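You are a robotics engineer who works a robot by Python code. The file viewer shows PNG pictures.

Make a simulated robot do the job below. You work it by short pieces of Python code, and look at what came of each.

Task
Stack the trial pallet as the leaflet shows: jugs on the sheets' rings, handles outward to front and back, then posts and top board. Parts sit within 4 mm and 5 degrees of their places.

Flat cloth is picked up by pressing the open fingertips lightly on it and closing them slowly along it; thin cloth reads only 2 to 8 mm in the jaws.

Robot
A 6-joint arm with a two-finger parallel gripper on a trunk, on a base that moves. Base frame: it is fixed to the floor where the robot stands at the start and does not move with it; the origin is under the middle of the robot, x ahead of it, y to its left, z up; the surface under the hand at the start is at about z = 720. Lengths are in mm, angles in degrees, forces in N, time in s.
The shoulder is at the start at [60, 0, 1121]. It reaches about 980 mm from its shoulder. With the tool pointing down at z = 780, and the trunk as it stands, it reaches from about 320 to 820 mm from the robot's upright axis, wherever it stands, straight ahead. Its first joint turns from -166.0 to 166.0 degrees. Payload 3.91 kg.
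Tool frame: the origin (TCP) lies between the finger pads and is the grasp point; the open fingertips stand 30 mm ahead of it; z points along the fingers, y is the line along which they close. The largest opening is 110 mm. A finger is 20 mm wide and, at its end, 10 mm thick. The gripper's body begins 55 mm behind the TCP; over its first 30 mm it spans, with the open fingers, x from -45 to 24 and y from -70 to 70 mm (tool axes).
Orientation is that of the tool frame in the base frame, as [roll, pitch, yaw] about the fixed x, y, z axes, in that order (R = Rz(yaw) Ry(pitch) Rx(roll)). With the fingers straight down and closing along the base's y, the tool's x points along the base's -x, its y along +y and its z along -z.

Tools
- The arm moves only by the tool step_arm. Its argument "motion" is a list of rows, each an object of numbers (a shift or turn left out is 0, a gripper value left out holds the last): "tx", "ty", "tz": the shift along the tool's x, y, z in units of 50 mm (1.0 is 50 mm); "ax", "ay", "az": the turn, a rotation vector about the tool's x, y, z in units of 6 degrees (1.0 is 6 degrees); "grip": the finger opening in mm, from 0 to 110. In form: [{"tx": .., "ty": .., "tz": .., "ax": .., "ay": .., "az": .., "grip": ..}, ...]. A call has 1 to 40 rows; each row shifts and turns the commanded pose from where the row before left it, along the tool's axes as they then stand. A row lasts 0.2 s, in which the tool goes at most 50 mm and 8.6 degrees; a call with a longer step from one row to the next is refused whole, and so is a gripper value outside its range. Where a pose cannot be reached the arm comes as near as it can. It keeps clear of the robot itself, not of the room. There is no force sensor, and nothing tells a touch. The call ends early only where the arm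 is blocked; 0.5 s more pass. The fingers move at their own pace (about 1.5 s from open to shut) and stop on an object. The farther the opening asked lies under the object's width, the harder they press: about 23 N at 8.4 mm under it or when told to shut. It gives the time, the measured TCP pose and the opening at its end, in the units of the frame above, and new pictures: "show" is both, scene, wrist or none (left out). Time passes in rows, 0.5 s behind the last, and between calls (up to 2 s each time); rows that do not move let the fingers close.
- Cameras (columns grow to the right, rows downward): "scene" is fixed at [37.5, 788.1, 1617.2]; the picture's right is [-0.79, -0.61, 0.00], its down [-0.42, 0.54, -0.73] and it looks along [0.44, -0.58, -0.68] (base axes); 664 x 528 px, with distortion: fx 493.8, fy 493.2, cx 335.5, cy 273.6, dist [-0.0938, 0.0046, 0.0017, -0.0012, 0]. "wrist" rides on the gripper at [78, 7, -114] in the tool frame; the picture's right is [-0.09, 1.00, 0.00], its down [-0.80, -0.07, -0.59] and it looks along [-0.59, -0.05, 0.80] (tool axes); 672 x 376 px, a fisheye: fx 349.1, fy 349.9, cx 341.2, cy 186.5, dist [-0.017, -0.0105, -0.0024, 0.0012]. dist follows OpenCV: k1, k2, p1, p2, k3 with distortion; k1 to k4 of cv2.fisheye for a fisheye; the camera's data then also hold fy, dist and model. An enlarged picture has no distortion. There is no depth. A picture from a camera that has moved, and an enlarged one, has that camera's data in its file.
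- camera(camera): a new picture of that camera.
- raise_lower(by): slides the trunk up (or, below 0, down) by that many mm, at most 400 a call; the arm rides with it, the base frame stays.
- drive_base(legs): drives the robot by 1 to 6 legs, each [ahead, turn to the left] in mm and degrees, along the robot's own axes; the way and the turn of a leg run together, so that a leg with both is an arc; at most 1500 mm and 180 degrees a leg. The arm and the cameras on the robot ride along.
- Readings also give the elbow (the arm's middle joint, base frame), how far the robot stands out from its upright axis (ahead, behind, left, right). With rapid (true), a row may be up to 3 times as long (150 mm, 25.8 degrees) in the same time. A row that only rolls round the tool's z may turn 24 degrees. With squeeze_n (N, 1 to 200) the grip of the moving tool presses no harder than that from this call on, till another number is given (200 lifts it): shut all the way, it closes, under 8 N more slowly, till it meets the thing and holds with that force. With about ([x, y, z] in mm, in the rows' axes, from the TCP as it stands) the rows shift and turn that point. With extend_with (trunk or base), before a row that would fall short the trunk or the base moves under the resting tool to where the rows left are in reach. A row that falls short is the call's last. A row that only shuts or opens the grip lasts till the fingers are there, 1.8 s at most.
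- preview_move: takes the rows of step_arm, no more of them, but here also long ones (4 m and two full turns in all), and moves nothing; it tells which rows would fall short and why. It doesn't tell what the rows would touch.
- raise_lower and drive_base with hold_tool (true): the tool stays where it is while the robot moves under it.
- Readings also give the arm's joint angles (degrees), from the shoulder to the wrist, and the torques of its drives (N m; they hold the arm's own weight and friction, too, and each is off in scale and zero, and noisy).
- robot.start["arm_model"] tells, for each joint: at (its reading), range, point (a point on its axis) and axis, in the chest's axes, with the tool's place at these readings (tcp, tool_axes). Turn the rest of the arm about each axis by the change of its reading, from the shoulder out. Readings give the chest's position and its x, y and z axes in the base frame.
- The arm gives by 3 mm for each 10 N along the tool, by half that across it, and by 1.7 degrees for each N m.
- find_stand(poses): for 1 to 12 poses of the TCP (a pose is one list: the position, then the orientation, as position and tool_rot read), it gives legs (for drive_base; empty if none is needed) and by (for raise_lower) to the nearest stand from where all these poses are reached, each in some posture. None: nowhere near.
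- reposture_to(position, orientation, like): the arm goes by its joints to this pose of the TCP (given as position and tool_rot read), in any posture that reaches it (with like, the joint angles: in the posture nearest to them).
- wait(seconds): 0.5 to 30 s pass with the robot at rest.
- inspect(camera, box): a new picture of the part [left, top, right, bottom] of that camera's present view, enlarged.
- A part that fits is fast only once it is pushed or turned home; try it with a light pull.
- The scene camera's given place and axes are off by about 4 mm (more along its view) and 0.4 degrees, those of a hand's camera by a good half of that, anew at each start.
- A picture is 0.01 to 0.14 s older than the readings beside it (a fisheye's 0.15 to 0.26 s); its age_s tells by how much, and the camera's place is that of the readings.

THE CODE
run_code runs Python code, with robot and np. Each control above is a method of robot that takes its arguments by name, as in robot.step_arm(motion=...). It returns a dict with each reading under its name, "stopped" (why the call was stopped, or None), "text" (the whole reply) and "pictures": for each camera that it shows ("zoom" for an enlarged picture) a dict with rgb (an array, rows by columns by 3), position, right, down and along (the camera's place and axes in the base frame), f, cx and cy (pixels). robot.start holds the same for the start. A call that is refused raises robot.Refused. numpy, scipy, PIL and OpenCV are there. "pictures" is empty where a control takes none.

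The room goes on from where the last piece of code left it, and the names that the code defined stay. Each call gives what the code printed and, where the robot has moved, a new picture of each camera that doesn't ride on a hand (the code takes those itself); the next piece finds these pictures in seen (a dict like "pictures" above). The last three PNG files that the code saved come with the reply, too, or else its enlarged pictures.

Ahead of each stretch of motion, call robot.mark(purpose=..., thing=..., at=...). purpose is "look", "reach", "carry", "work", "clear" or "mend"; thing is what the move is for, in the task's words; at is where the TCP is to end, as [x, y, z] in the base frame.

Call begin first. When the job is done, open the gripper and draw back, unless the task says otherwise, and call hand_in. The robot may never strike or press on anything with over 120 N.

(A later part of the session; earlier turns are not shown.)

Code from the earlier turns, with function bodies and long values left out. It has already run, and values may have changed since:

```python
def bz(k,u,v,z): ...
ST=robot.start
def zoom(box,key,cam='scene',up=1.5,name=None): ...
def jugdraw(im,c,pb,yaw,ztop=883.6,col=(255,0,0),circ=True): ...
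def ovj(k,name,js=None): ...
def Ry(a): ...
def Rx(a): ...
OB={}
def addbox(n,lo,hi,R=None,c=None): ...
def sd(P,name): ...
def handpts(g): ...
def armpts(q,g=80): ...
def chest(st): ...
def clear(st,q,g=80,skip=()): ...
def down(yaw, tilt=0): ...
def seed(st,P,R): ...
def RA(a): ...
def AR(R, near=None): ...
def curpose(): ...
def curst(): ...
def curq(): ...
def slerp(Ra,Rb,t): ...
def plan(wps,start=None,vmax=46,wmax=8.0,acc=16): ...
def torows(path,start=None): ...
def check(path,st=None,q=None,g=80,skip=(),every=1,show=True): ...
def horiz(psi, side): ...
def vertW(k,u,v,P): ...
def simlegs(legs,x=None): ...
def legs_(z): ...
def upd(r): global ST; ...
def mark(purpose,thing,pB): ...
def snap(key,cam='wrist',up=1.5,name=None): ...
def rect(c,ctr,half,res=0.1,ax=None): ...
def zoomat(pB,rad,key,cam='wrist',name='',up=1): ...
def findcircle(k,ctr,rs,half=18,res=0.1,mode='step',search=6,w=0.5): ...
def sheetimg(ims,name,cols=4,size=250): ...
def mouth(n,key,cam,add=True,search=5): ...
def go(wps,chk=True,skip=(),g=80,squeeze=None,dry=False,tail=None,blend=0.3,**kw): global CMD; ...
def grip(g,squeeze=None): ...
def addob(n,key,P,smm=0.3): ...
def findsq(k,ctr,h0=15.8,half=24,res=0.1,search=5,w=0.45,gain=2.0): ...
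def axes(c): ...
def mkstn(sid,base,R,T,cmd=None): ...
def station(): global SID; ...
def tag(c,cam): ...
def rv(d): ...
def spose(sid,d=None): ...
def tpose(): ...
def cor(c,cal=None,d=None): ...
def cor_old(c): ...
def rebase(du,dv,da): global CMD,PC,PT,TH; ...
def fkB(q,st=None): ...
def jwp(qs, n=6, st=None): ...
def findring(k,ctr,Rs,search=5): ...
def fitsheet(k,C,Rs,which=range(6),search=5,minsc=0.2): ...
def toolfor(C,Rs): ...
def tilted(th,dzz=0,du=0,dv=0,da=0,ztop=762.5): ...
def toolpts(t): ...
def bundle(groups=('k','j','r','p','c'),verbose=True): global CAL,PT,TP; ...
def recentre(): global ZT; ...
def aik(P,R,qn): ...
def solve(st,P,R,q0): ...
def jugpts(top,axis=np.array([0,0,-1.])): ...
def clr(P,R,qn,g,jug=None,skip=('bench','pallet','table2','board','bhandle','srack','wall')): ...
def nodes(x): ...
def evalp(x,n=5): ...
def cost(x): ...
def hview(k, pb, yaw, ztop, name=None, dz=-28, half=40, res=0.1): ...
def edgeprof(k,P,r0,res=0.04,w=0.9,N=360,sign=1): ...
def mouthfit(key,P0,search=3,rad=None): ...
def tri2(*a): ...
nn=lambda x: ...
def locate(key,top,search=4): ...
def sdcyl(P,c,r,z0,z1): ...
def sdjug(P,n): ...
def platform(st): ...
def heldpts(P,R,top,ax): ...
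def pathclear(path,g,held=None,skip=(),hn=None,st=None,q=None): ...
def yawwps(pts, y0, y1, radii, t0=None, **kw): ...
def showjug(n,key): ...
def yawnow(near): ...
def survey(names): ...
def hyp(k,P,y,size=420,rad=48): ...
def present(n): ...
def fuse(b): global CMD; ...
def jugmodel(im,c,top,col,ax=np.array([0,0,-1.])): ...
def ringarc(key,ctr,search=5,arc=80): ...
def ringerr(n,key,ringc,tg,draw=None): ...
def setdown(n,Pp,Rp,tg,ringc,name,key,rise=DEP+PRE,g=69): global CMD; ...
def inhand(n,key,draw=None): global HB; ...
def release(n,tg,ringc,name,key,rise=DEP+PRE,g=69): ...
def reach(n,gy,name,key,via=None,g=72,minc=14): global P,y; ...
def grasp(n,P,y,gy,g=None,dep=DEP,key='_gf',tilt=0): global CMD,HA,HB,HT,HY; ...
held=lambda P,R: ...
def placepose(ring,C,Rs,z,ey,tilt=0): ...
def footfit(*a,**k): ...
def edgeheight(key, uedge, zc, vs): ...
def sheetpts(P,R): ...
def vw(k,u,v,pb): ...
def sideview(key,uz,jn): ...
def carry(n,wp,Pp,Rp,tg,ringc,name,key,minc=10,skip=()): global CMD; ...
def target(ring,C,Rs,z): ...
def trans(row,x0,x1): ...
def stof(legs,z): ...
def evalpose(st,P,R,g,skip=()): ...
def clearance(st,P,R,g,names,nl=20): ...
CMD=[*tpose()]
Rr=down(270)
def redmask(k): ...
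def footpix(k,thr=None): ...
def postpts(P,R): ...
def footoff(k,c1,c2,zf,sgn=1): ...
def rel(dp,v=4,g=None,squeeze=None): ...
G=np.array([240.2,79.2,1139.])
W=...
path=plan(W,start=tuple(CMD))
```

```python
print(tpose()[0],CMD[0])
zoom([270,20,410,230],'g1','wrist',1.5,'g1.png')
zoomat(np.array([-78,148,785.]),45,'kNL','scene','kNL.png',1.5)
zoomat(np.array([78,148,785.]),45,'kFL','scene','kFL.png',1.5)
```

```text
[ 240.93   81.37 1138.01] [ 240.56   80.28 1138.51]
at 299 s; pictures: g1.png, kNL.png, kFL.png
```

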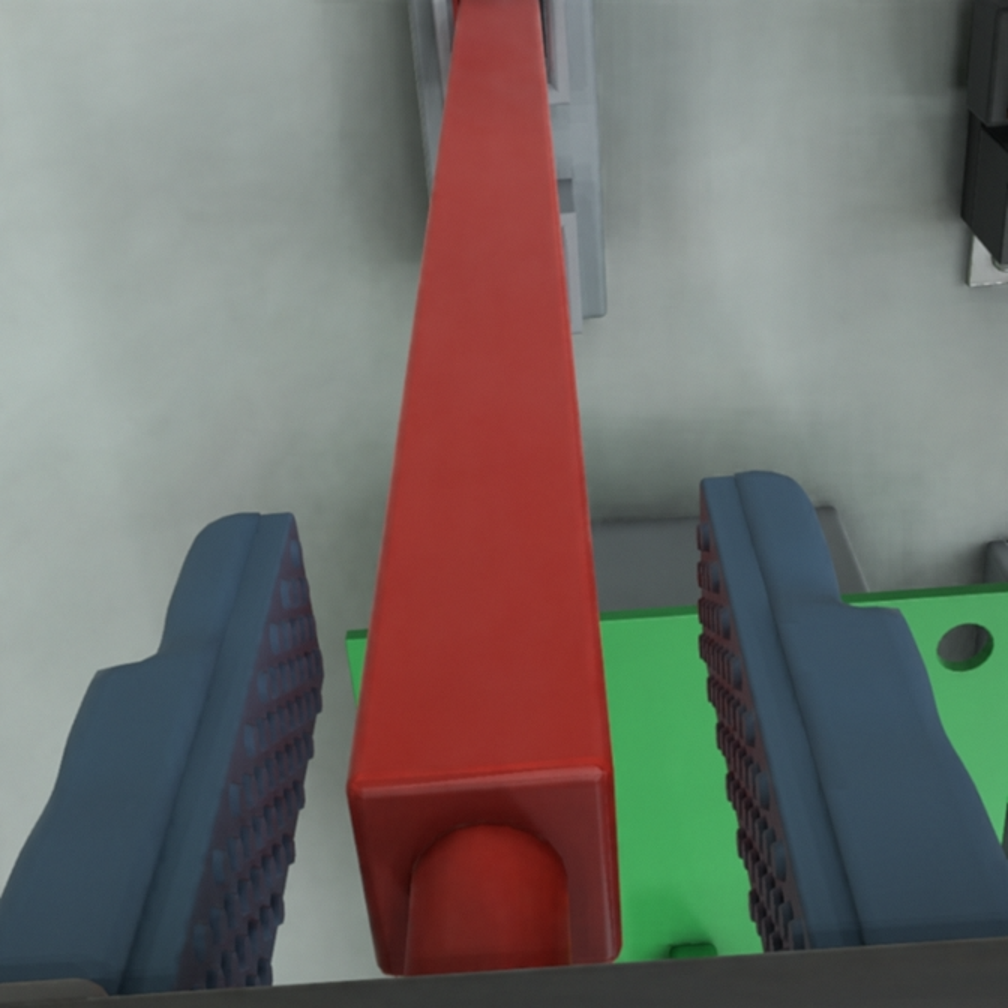

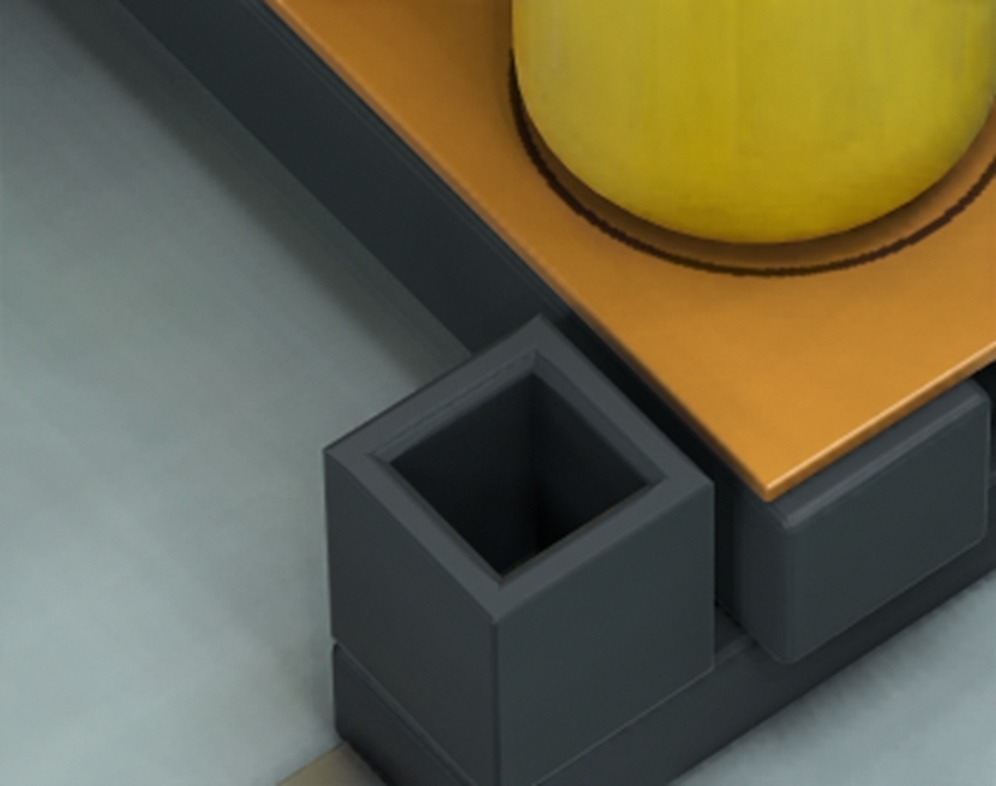

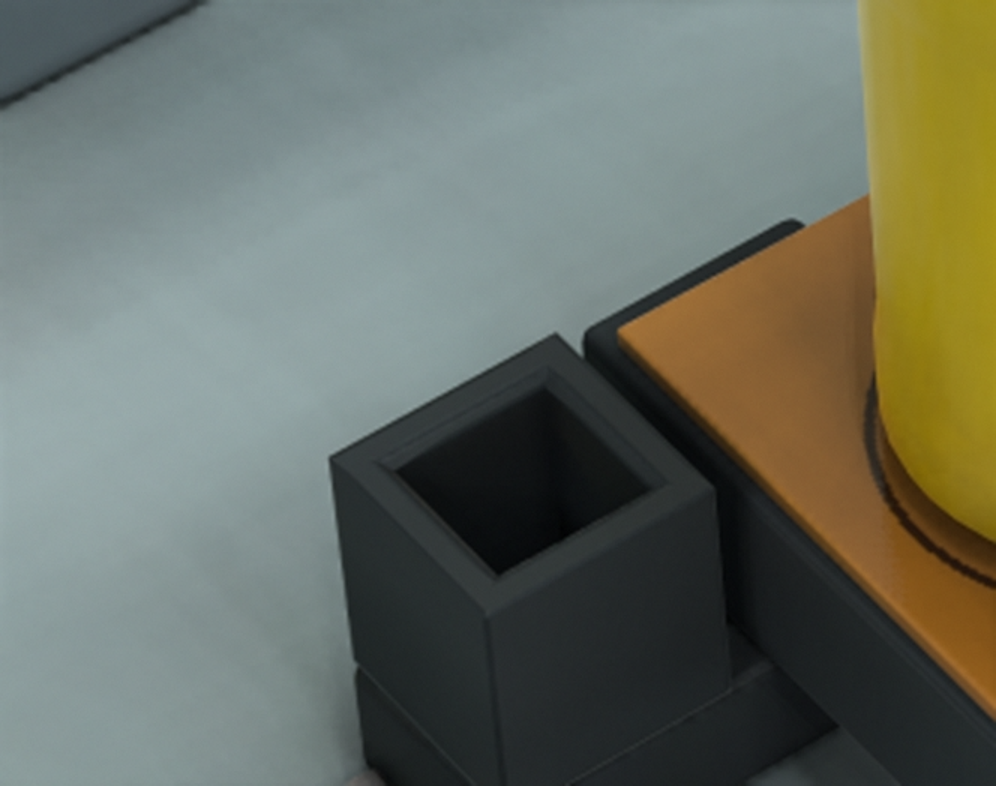

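```python
SK={}
SK['NL']=[bz('kNL',u,v,773.6) for u,v in [(324,451),(495,623),(713,485),(541,315)]]
SK['FL']=[bz('kFL',u,v,773.6) for u,v in [(329,459),(487,617),(715,490),(556,332)]]
for k in SK: print(k,np.round(SK[k],1),np.mean(SK[k],0))
grip(0,squeeze=200)
pt,Rt=tpose(); LP=(pt[2]+1138.2)/2-790.8; print(pt,LP)
del OB['post1']
Hv=np.array([-78,148,773.6+9+LP])
W=[dict(p=CMD[0]+[0,0,68],R=Rr,v=24,r=12),dict(p=np.array([175,100,1198.]),R=Rr,r=35),dict(p=np.array([135,172,1185.]),R=Rr,r=35),dict(p=np.array([-55,170,1148.]),R=Rr,r=25),dict(p=Hv+[5,6,5],R=Rr,r=8,v=25),dict(p=Hv,R=Rr,v=10)]
path=plan(W,start=tuple(CMD))
o=pathclear(path,20,postpts)
o=pathclear(path,20,postpts,skip=('prack','pallet'))
for p in path: print(np.round(p[0]))
```

```text
NL [[-62.3 164.1 773.6]
 [-94.1 163.8 773.6]
 [-94.2 132.2 773.6]
 [-62.2 132.2 773.6]] [-78.21 148.08 773.6 ]
FL [[ 93.8 164.2 773.6]
 [ 62.  163.9 773.6]
 [ 61.8 132.2 773.6]
 [ 94.1 132.2 773.6]] [ 77.93 148.13 773.6 ]
t 299.6 stopped None pB [ 240.79   82.13 1138.3 ] ang [-90.17   0.1    0.1 ] grip 19.6 q [ 79.5  22.6  81.5   0.   75.9 -83.8]
[ 240.69   81.76 1137.96] 347.2787254324169
rows 14 ikerr 0.0 qmin [ 57. -18.  73.  -0.  69. -84.] qmax [ 80.  23. 130.  -0.  85. -61.] 
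 clear -35:prack -13:prack 11:prack 19:prack 29:prack 48 39 35 33 25:pallet 17:pallet 8:pallet 1:pallet -3:pallet
rows 14 ikerr 0.0 qmin [ 57. -18.  73.  -0.  69. -84.] qmax [ 80.  23. 130.  -0.  85. -61.] 
 clear 31 38 38 32 32 48 39 35 34 34 33 25:deck3 16:deck3 11:deck3
[ 241.   80. 1150.]
[ 241.   80. 1173.]
[ 241.   80. 1196.]
[ 220.   86. 1204.]
[ 183.  102. 1198.]
[ 155.  136. 1192.]
[ 125.  167. 1183.]
[  82.  171. 1175.]
[  38.  171. 1166.]
[  -6.  171. 1158.]
[ -42.  170. 1150.]
[ -64.  162. 1141.]
[ -73.  153. 1134.]
[ -78.  148. 1130.]
at 300 s; pictures: scene
```

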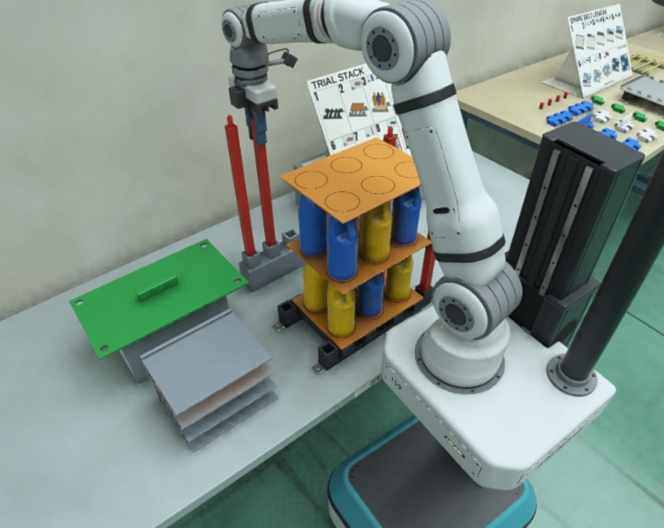

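```python
Hv=np.array([-77.6,149.0,773.6+9+LP])
W[-2]['p']=Hv+[5,6,5]; W[-1]['p']=Hv
mark('carry','post',np.array([-78,148,738.5+LP]))
r=go(W,chk=False); fuse(.3)
```

```text
t 302.8 stopped None pB [ -81.37  149.09 1130.2 ] ang [-90.17   0.1    0.2 ] grip 19.5 q [ 57.1 -18.8 129.9   0.1  68.9 -61.4]
  read-cmd [-3.77  0.09  0.32] [ 0.2  -0.1  -0.17]
at 303 s; pictures: scene
```

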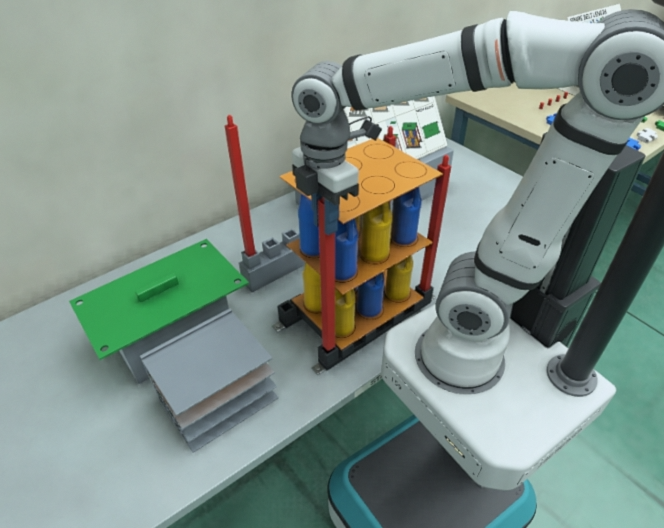

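```python
print(tpose()[0],CMD[0]); print(ST['joint torques'])
zoom([270,20,410,230],'g4','wrist',1.5,'g4.png')
zoom([308,0,368,40],'g5','wrist',1.5,'g5.png')
zoomat(np.array([-78,148,785.]),45,'kNL','scene','kNL.png',1.5)
```

```text
[ -79.96  149.52 1130.21] [ -78.31  149.16 1129.98]
[-0.02, -2.65, 0.38, -8.69, -0.12, 0.04, -0.04]
at 303 s; pictures: g4.png, g5.png, kNL.png
```

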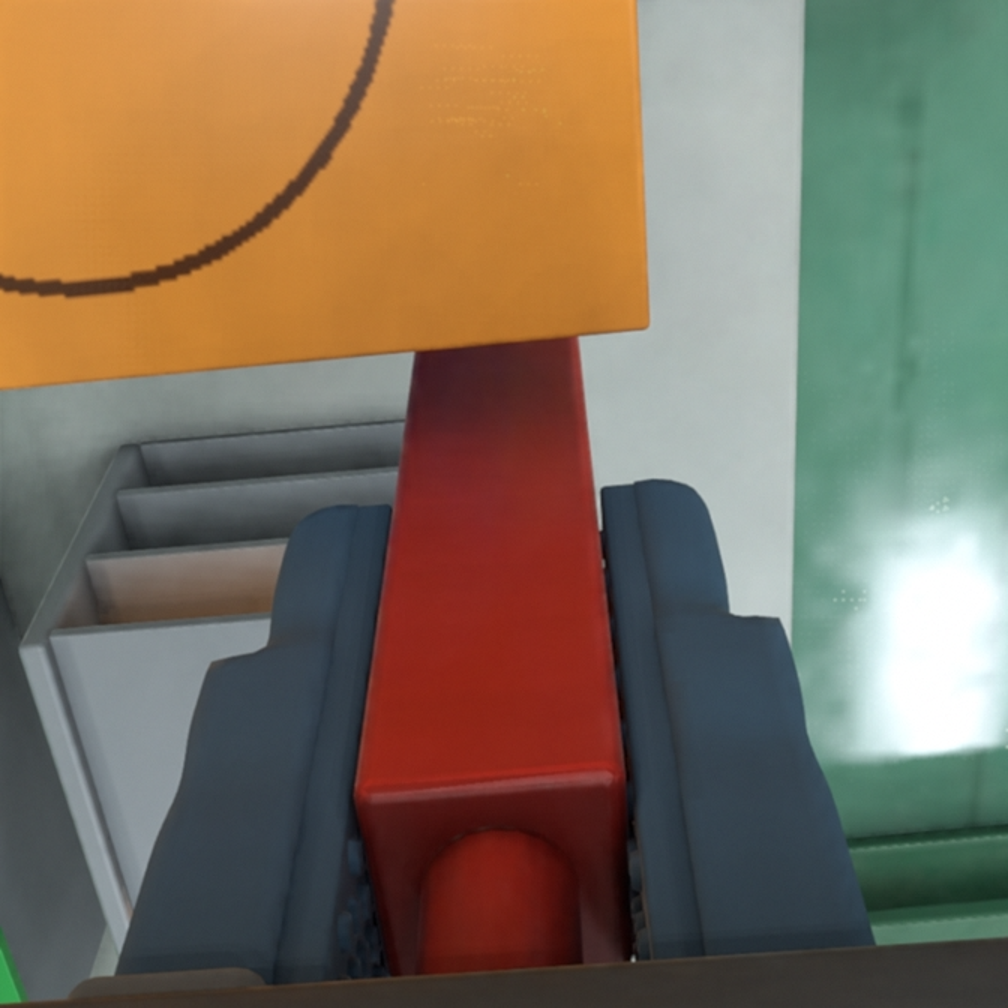

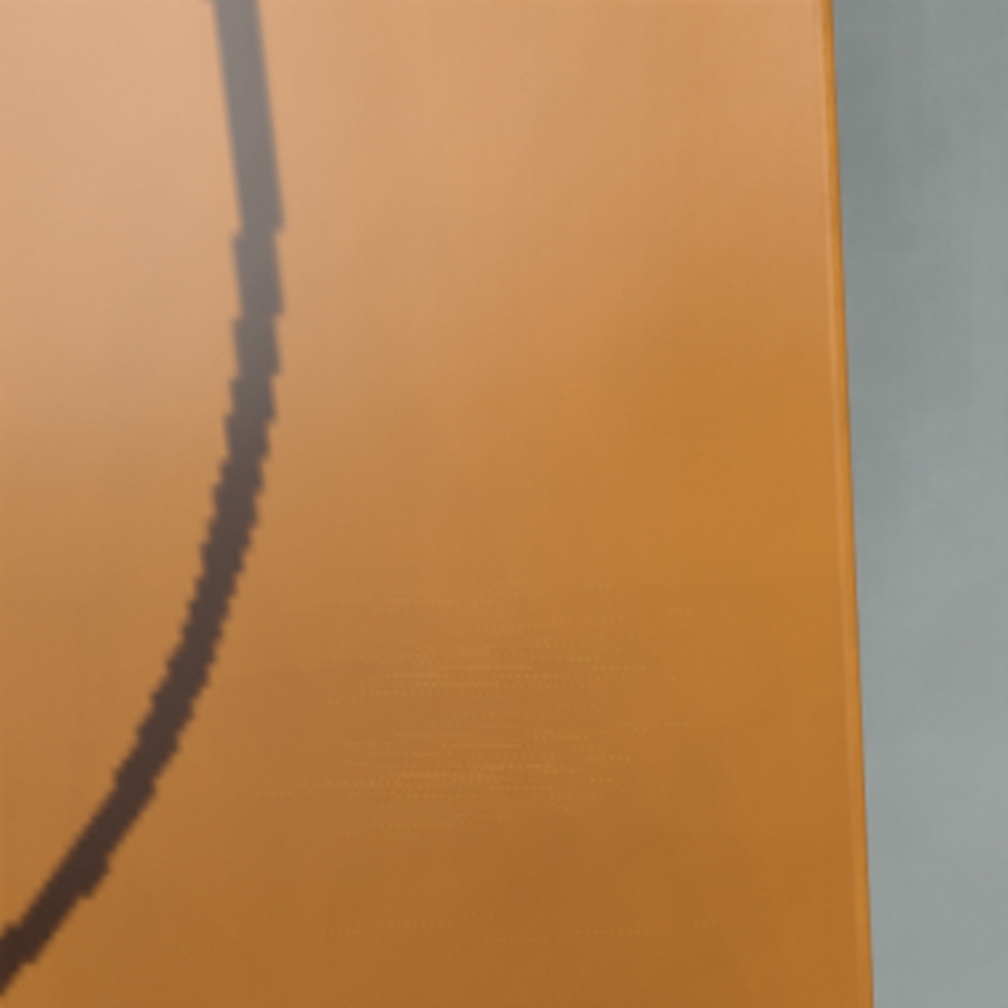

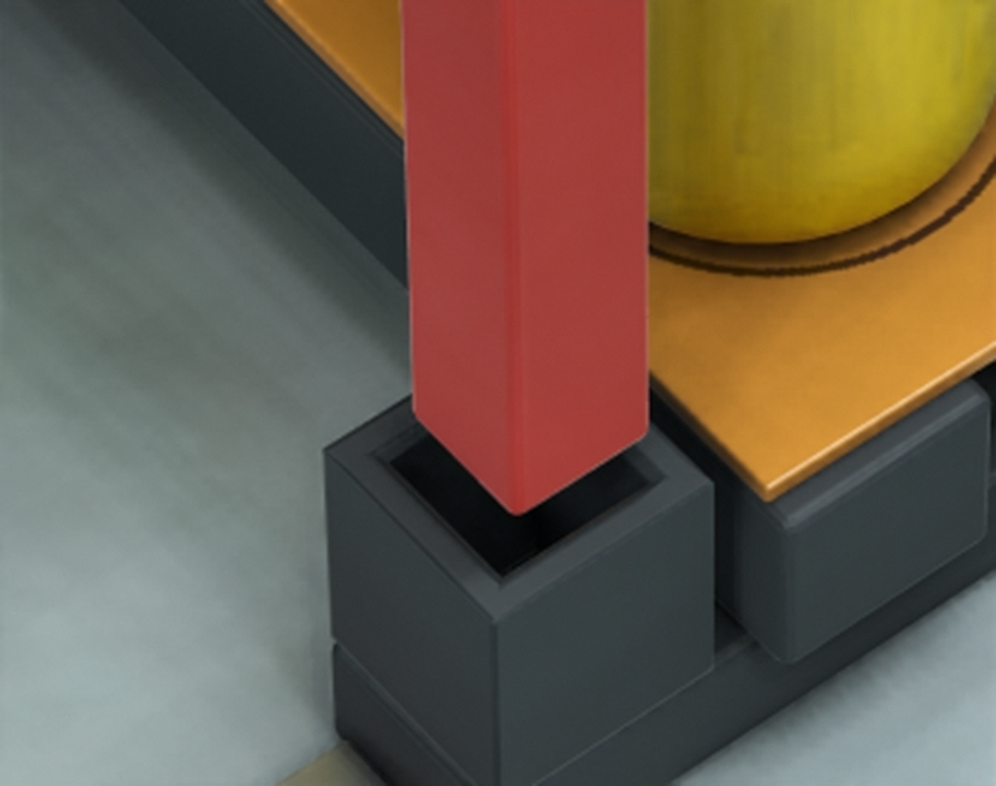

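```python
pt,Rt=tpose()
for zf in [pt[2]-LP-1,pt[2]-LP,pt[2]-LP+1]:
    F=[bz('kNL',u,v,zf) for u,v in [(412.5,415),(516,520),(648,436)]]
    print(np.round(F,1), (F[0]+F[2])/2-np.mean(SK['NL'],0))
print('pred foot',pt+Rt@np.array([0,0,LP]))
print('sheet corner',bz('g4',649,327,1107.5))
```

```text
[[-69.9 156.8 781.9]
 [-89.2 156.9 781.9]
 [-89.2 137.7 781.9]] [-1.35 -0.81  8.33]
[[-70.6 157.3 782.9]
 [-89.8 157.3 782.9]
 [-89.8 138.2 782.9]] [-1.98 -0.33  9.33]
[[-71.2 157.8 783.9]
 [-90.5 157.8 783.9]
 [-90.4 138.7 783.9]] [-2.62  0.15 10.33]
pred foot [-79.48 150.46 782.93]
sheet corner [ -95.63  121.87 1107.5 ]
at 303 s; pictures: none, as the robot has not moved
```

```python
p0=CMD[0].copy()
r=go([dict(p=p0+[1.4,0.3,-5],R=CMD[1].copy(),v=5,r=2),dict(p=p0+[1.4,0.3,-18],R=CMD[1].copy(),v=6)],chk=False,blend=0)
print(ST['joint torques'])
```

```text
t 304.0 stopped None pB [ -78.17  149.05 1111.2 ] ang [-90.17   0.1    0.2 ] grip 19.5 q [ 57.4 -17.7 131.8   0.1  65.8 -61.7]
  read-cmd [-1.26 -0.41 -0.78] [ 0.15 -0.08 -0.13]
[0.81, -3.43, 0.5, -8.72, 0.08, 0.0, -0.1]
at 304 s; pictures: scene
```

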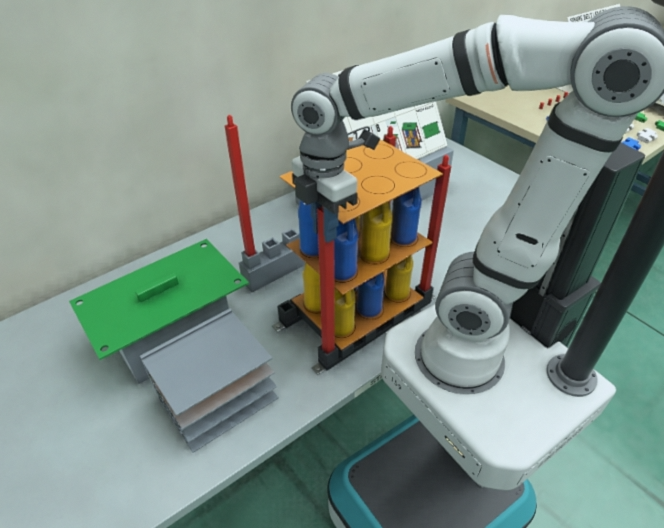

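```python
print(tpose()[0],CMD[0]); print(ST['joint torques'])
zoomat(np.array([-78,148,785.]),45,'kNL','scene','kNL.png',1.5)
```

```text
[ -76.99  149.16 1112.08] [ -76.91  149.46 1111.98]
[0.81, -3.43, 0.5, -8.72, 0.08, 0.0, -0.1]
at 304 s; pictures: kNL.png
```

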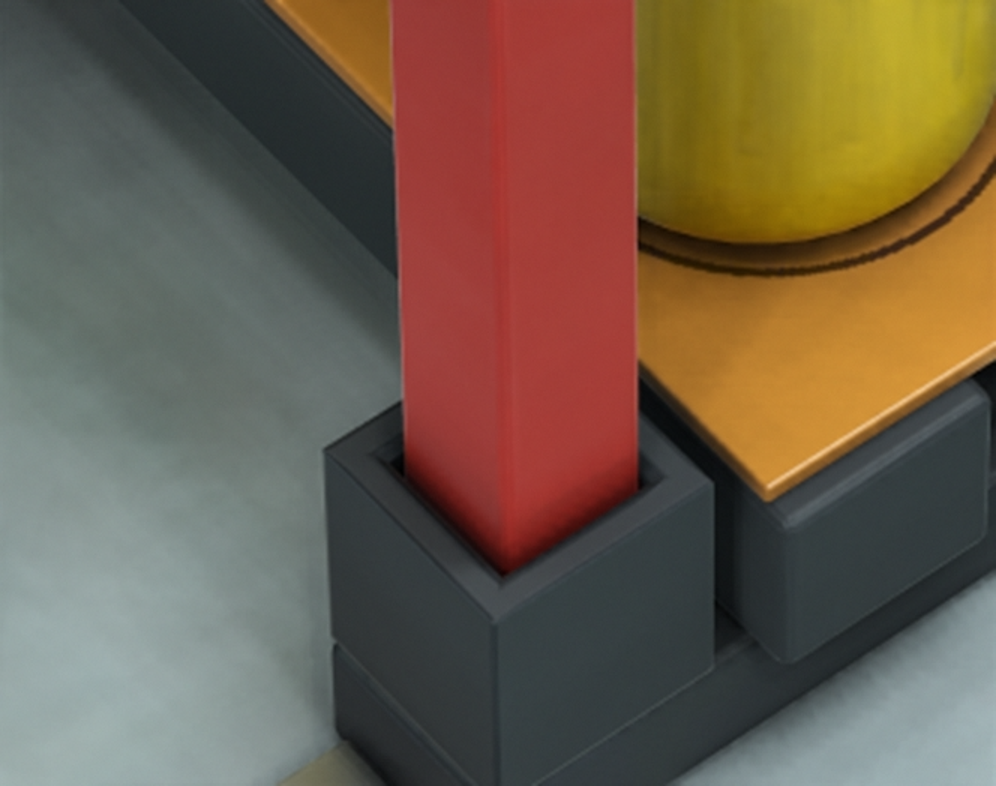

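```python
p0=CMD[0].copy()
zf=738.5+LP
tgt=np.array([p0[0]-0.6,p0[1]-0.4,zf-6.5])
mark('work','post',np.array([-78,148,zf]))
r=go([dict(p=np.r_[tgt[:2],zf+3],R=CMD[1].copy(),v=9),dict(p=tgt,R=CMD[1].copy(),v=5)],chk=False,blend=0)
print(ST['joint torques'],zf,tpose()[0])
```

```text
t 305.4 stopped None pB [ -77.65  150.3  1084.9 ] ang [-90.17   0.1    0.1 ] grip 19.5 q [ 57.3 -15.9 134.9   0.   61.  -61.6]
  read-cmd [-0.14  1.25  5.62] [ 0.05 -0.08 -0.13]
[0.65, -0.68, 0.57, -4.37, 0.03, -0.39, -0.04] 1085.7787254324169 [ -76.24  150.13 1085.02]
at 305 s; pictures: scene
```

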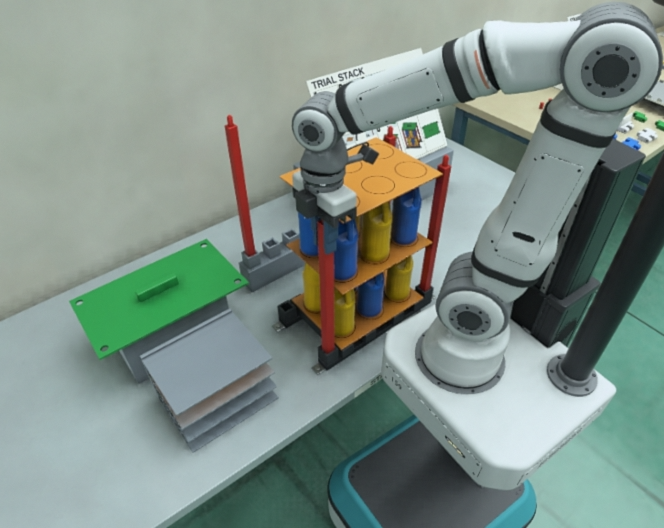

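```python
mark('clear','post',np.array([-78,148,1185.]))
rel([0,0,5.0],v=5,g=40)
if ST['grip_width']<36: grip(40)
addbox('PNL',[-88,138,738],[-68,158,1133])
CMD[0]=(CMD[0]+tpose()[0])/2
G=np.array([240.4,139.0,1139.])
W=[dict(p=np.array([CMD[0][0],CMD[0][1],1188.]),R=Rr,r=18,v=35),dict(p=np.array([G[0],G[1],1246.]),R=Rr,r=22),dict(p=G+[0,0,30],R=Rr,v=35),dict(p=G,R=Rr,v=20)]
path=plan(W,start=tuple(CMD))
o=pathclear(path,40)
for p in path: print(np.round(p[0]))
zoom([270,20,410,230],'g4','wrist',1.5,'g4.png')
zoom([215,80,325,150],'ps1','scene',1.5,'ps1.png')
```

```text
t 306.4 stopped None pB [ -78.34  149.31 1085.3 ] ang [-90.17   0.1    0.1 ] grip 39.7 q [ 57.2 -16.1 135.    0.   61.  -61.5]
  read-cmd [-0.83  0.26  1.02] [ 0.05 -0.08 -0.13]
   torques [0.78, -4.64, 0.67, -8.16, -0.05, 0.1, -0.03]
rows 16 ikerr 0.0 qmin [ 58. -19.  66.  -0.  63. -78.] qmax [ 74.  24. 134.   0.  91. -62.] 
 clear 9:PNL 9:PNL 9:PNL 22:PNL 31 60 73 80 64 29:post0 25:post0 13:post0 9:post0 9:post0 9:post0 8:post0
[ -78.  149. 1095.]
[ -78.  149. 1120.]
[ -78.  149. 1153.]
[ -73.  149. 1185.]
[ -35.  148. 1196.]
[   8.  147. 1204.]
[  50.  145. 1211.]
[  93.  144. 1219.]
[ 135.  142. 1227.]
[ 178.  141. 1235.]
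[ 220.  140. 1242.]
[ 240.  139. 1223.]
[ 240.  139. 1190.]
[ 240.  139. 1168.]
[ 240.  139. 1149.]
[ 240.  139. 1139.]
at 307 s; pictures: scene, g4.png, ps1.png
```

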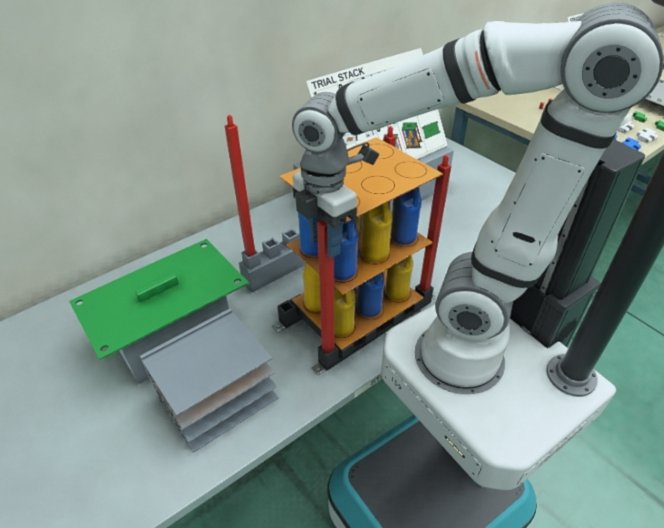

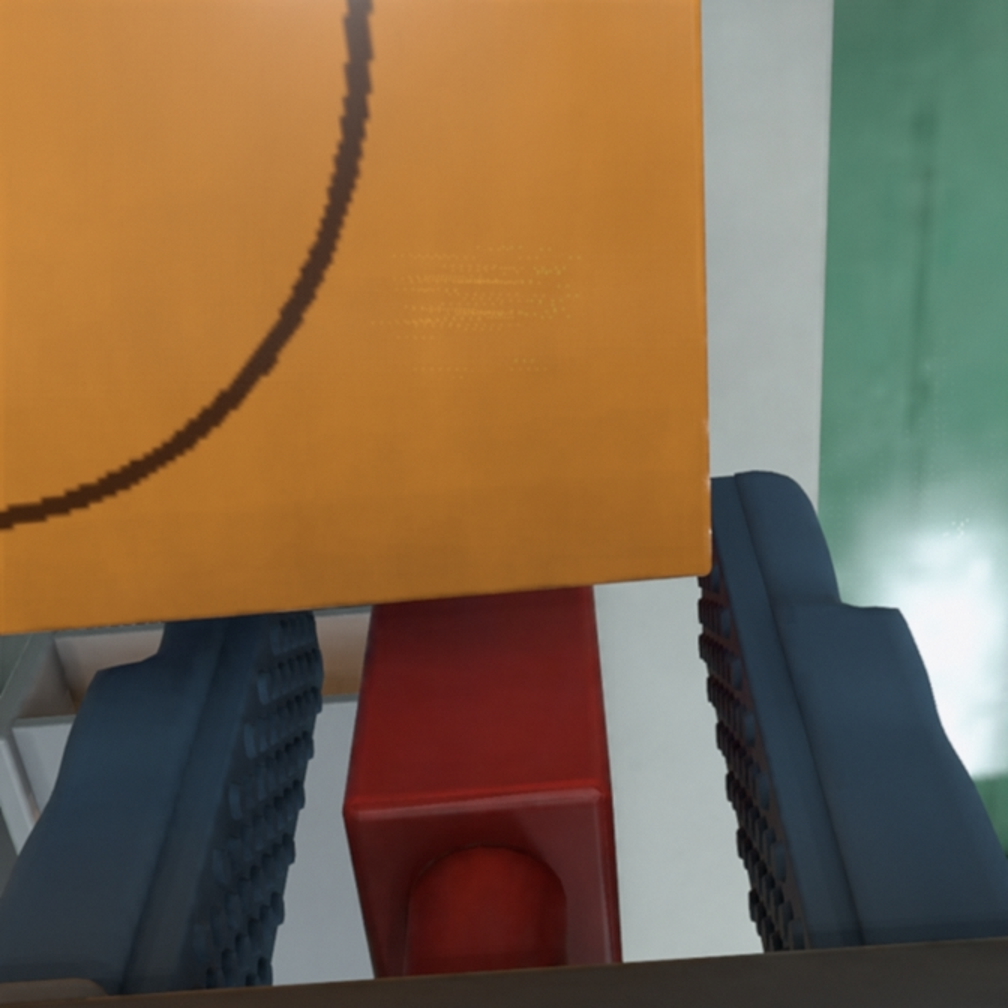

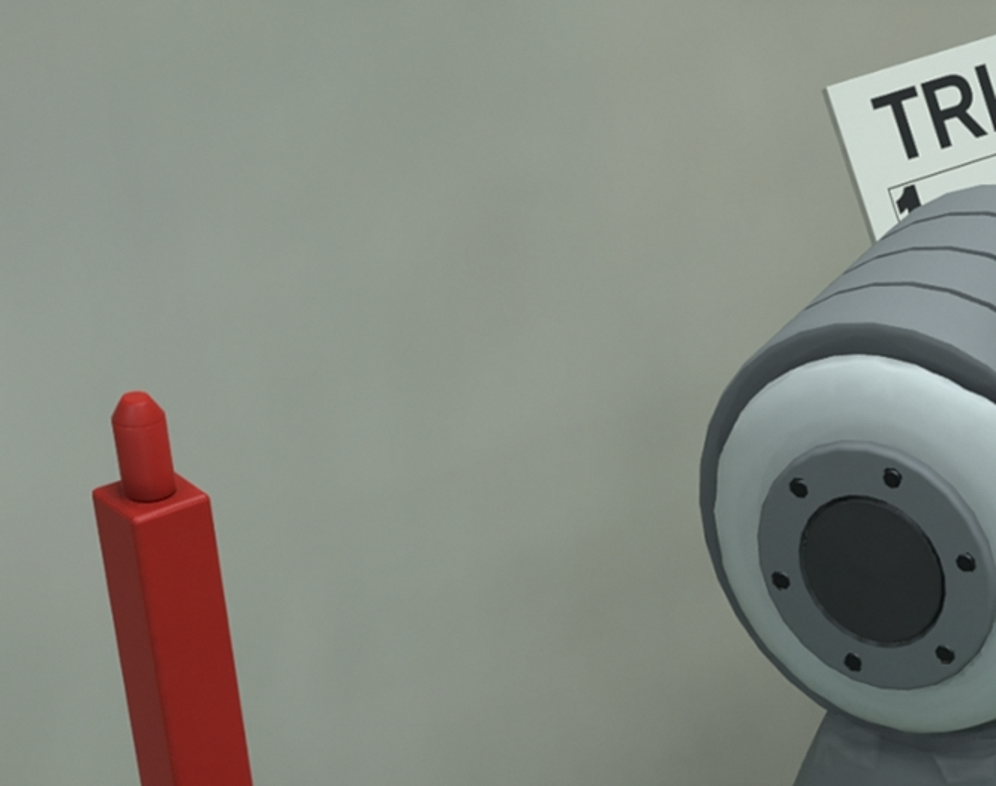

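```python
mark('reach','post',G)
r=go(W,chk=False); fuse(.5)
```

```text
t 310.2 stopped None pB [ 239.92  137.48 1139.2 ] ang [-90.17   0.1    0.1 ] grip 39.7 q [ 73.9  23.8  79.3   0.   76.8 -78.2]
  read-cmd [-0.48 -1.52  0.2 ] [ 0.1  -0.1  -0.17]
at 310 s; pictures: scene
```

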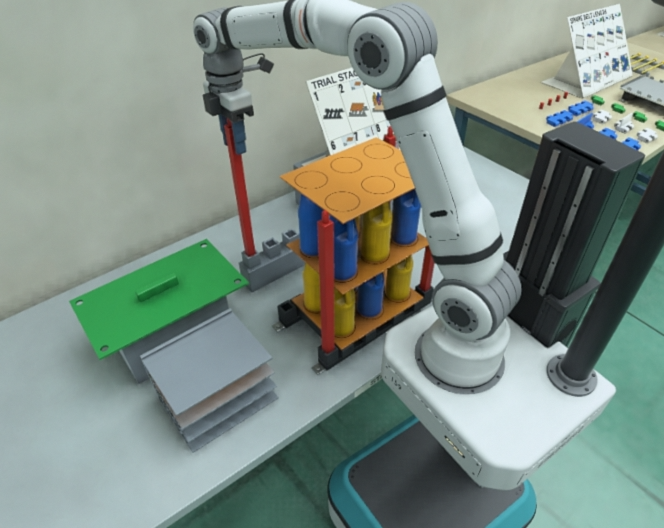

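```python
print(tpose()[0],CMD[0])
zoom([270,20,410,230],'g1','wrist',1.5,'g1.png')
snap('w2','wrist',2,'w2.png')
zoom([60,230,260,370],'bs','scene',2,'bs.png')
```

```text
[ 240.74  137.74 1139.23] [ 240.57  138.37 1139.12]
at 310 s; pictures: g1.png, w2.png, bs.png
```

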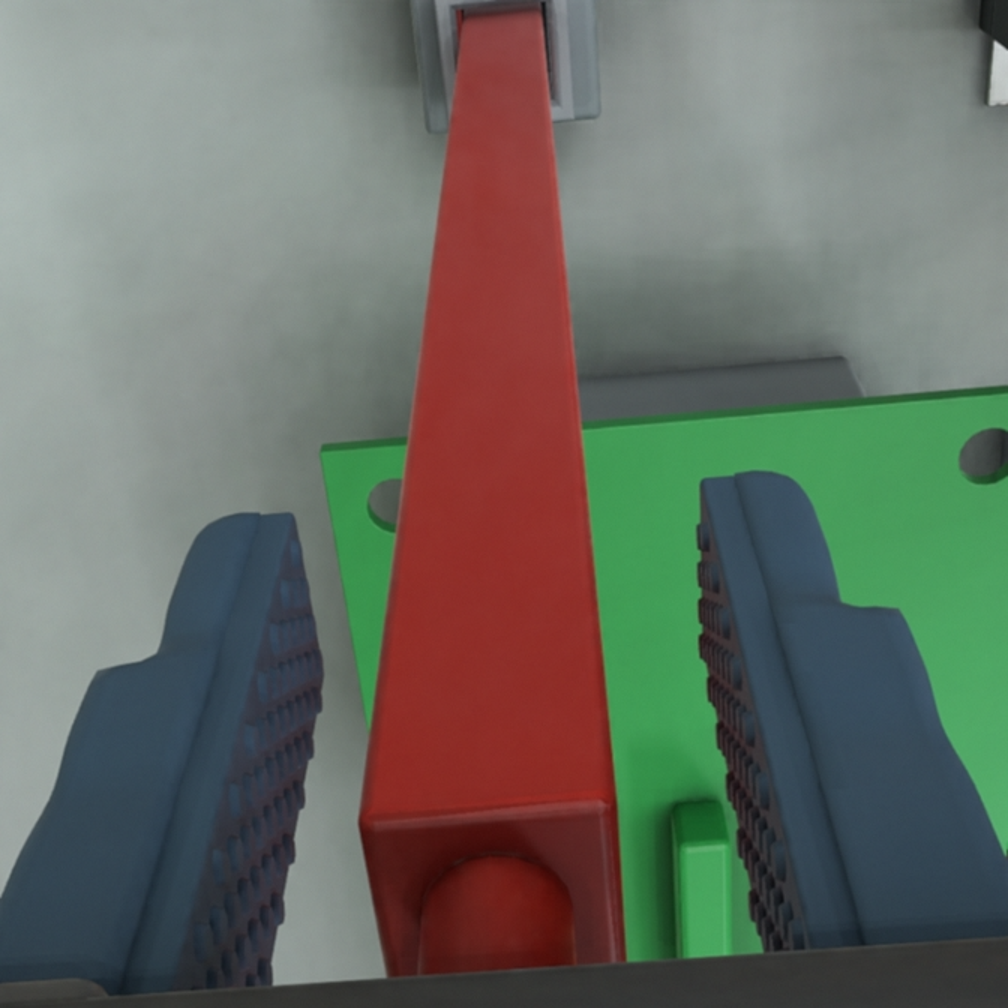

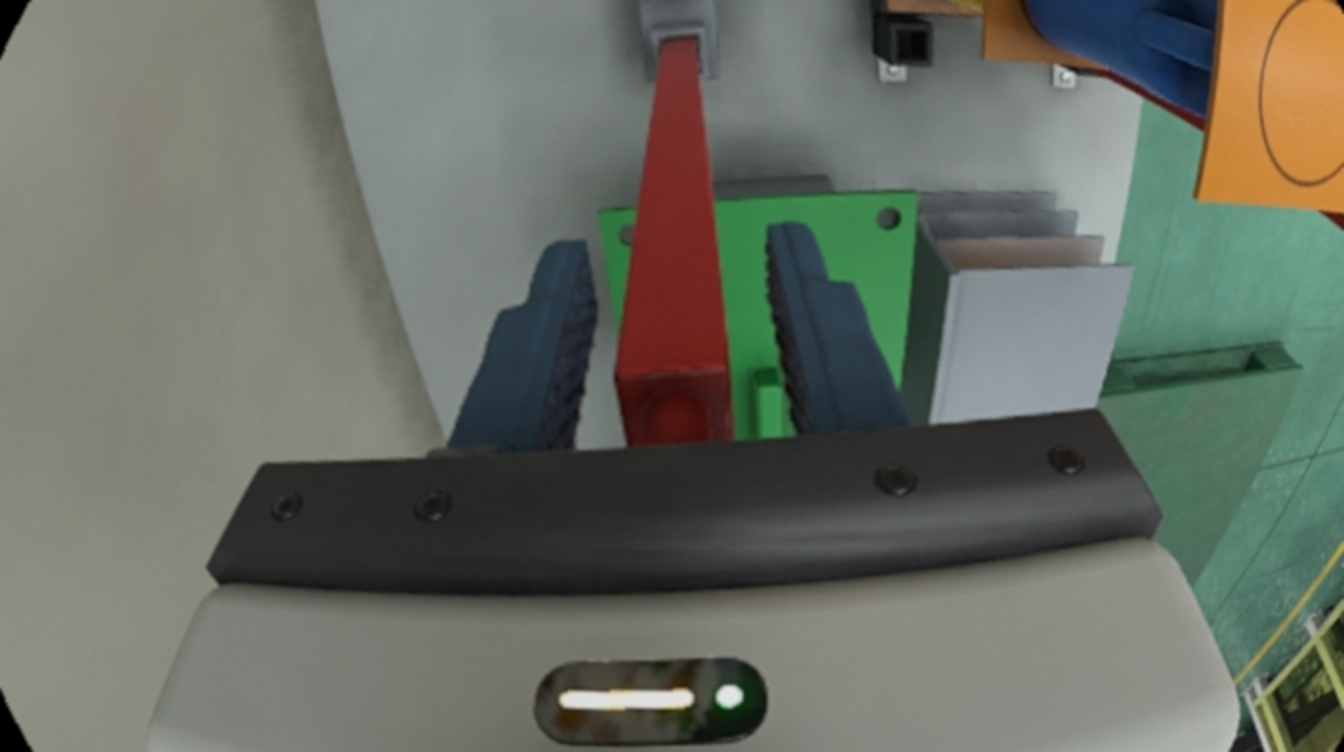

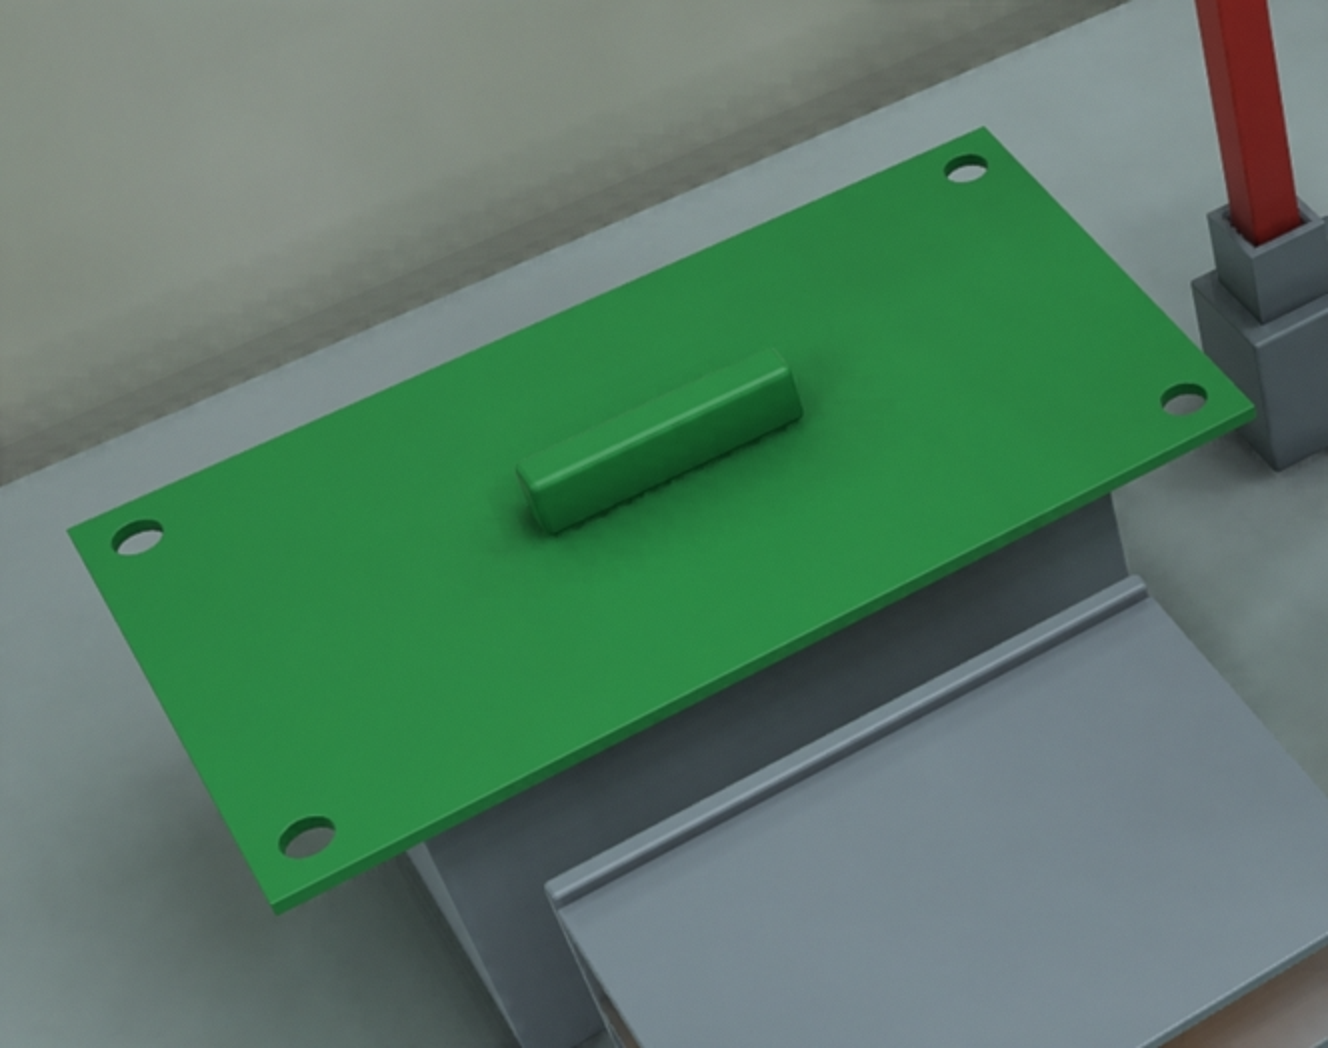

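```python
zoom([360,80,470,220],'bw','wrist',1.5,'bw.png')
grip(0,squeeze=200)
pt,Rt=tpose(); LP=(pt[2]+1139.2)/2-790.8; print(pt,LP)
del OB['post0']
Hv=np.array([78.6,146.6,773.6+9+LP])
W=[dict(p=CMD[0]+[0,0,68],R=Rr,v=24,r=12),dict(p=np.array([180,152,1192.]),R=Rr,r=35),dict(p=Hv+[22,9,12],R=Rr,r=15,v=35),dict(p=Hv,R=Rr,v=12)]
path=plan(W,start=tuple(CMD))
o=pathclear(path,20,postpts)
o=pathclear(path,20,postpts,skip=('prack','pallet'))
for p in path: print(np.round(p[0]))
if 19<ST['grip_width']<21:
    mark('carry','post',np.array([78,148,738.5+LP]))
    r=go(W,chk=False); fuse(.3)
```

```text
t 310.9 stopped None pB [ 239.94  137.38 1139.  ] ang [-90.17   0.1    0.1 ] grip 19.4 q [ 73.9  23.9  79.3   0.   76.8 -78.2]
[ 240.89  137.62 1139.11] 348.3563995608781
rows 11 ikerr 0.0 qmin [ 68.   3.  71.  -0.  68. -78.] qmax [ 74.  24. 109.   0.  85. -72.] 
 clear -36:prack -14:prack 9:prack 16:prack 22:prack 47 32 13:pallet 6:pallet 1:pallet -3:pallet
rows 11 ikerr 0.0 qmin [ 68.   3.  71.  -0.  68. -78.] qmax [ 74.  24. 109.   0.  85. -72.] 
 clear 69 71 71 66 59 54 32 20:deck3 16:deck3 13:deck3 10:deck3
[ 241.  138. 1150.]
[ 241.  138. 1172.]
[ 241.  138. 1195.]
[ 222.  143. 1202.]
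[ 186.  150. 1192.]
[ 156.  153. 1177.]
[ 128.  154. 1160.]
[ 106.  155. 1147.]
[  96.  153. 1140.]
[  86.  150. 1135.]
[  79.  147. 1131.]
t 313.5 stopped None pB [  76.97  146.64 1130.1 ] ang [-90.17   0.2    0.1 ] grip 19.3 q [ 68.    2.1 110.    0.   67.8 -72.3]
  read-cmd [-1.63  0.04 -0.86] [ 0.1  -0.2  -0.17]
at 314 s; pictures: scene, bw.png
```

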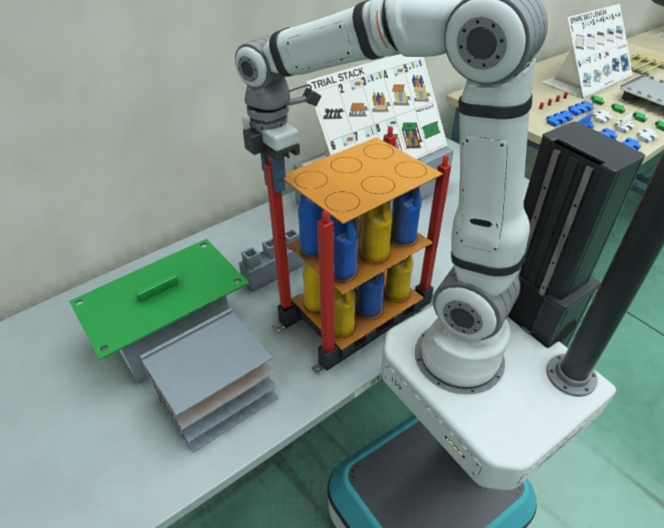

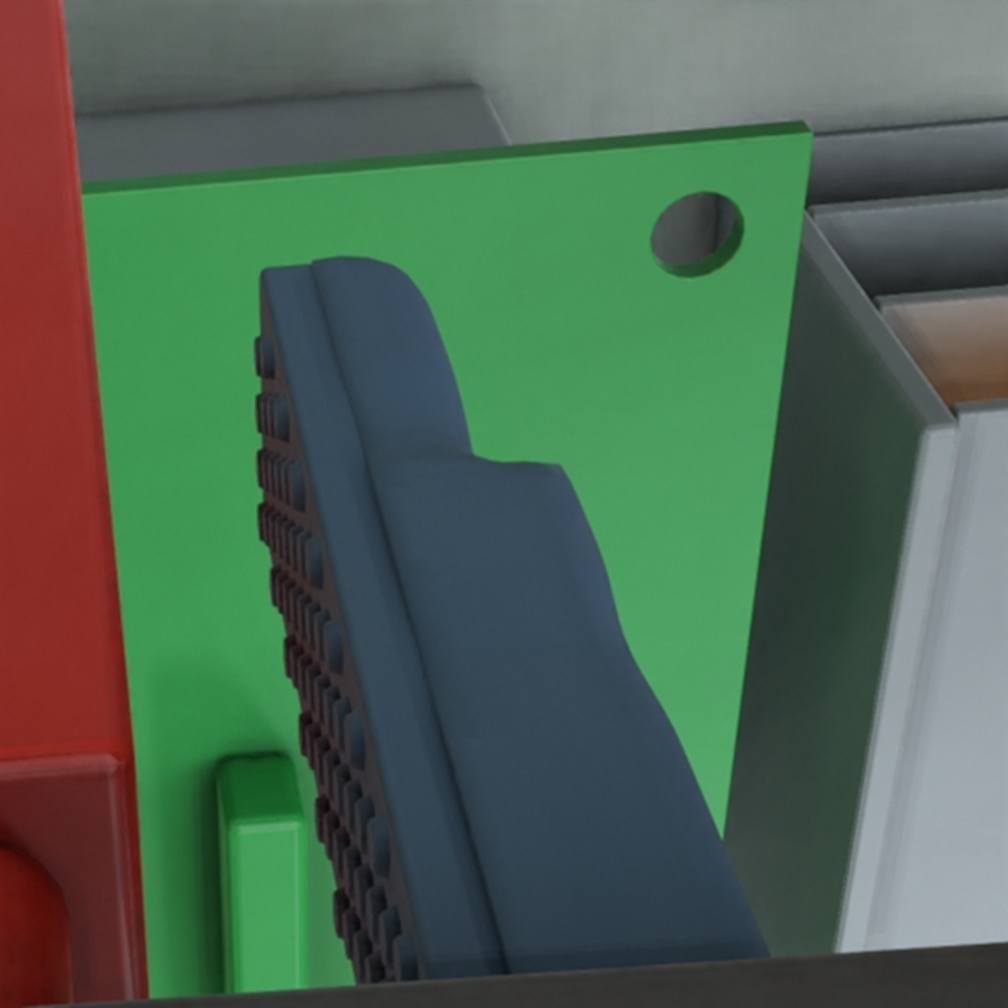

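```python
print(tpose()[0],CMD[0]); print(ST['joint torques'])
zoomat(np.array([78,148,785.]),45,'kFL','scene','kFL.png',1.5)
```

```text
[  77.57  146.99 1130.3 ] [  78.29  146.72 1130.76]
[0.02, -10.79, 0.21, -9.1, -0.06, 0.16, -0.07]
at 314 s; pictures: kFL.png
```

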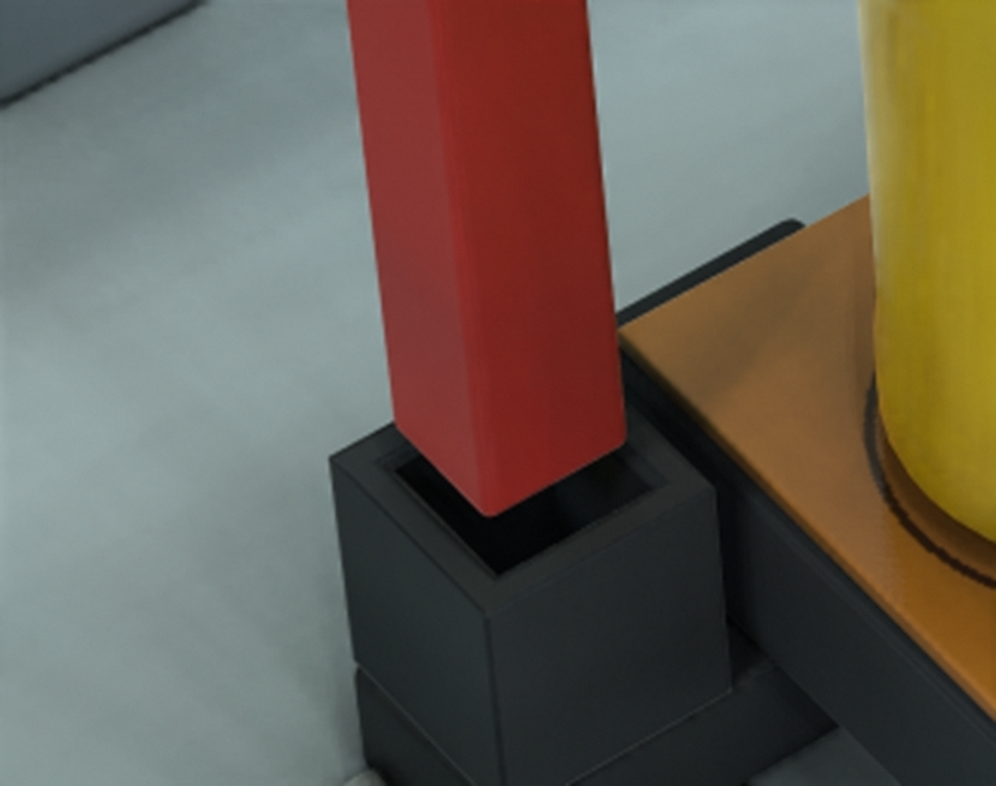

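```python
pt,Rt=tpose()
for zf in [pt[2]-LP-1,pt[2]-LP,pt[2]-LP+1]:
    F=[bz('kFL',u,v,zf) for u,v in [(394,426),(488,520),(627,443)]]
    print(np.round(F,1), (F[0]+F[2])/2-np.mean(SK['FL'],0))
print('pred foot',pt+Rt@np.array([0,0,LP]))
```

```text
[[ 87.3 158.9 780.9]
 [ 68.4 158.7 780.9]
 [ 68.3 139.5 780.9]] [-0.11  1.04  7.34]
[[ 86.5 159.3 781.9]
 [ 67.6 159.2 781.9]
 [ 67.5 140.  781.9]] [-0.93  1.52  8.34]
[[ 85.7 159.8 782.9]
 [ 66.8 159.7 782.9]
 [ 66.7 140.5 782.9]] [-1.75  1.99  9.34]
pred foot [ 78.14 147.4  781.95]
at 314 s; pictures: none, as the robot has not moved
```

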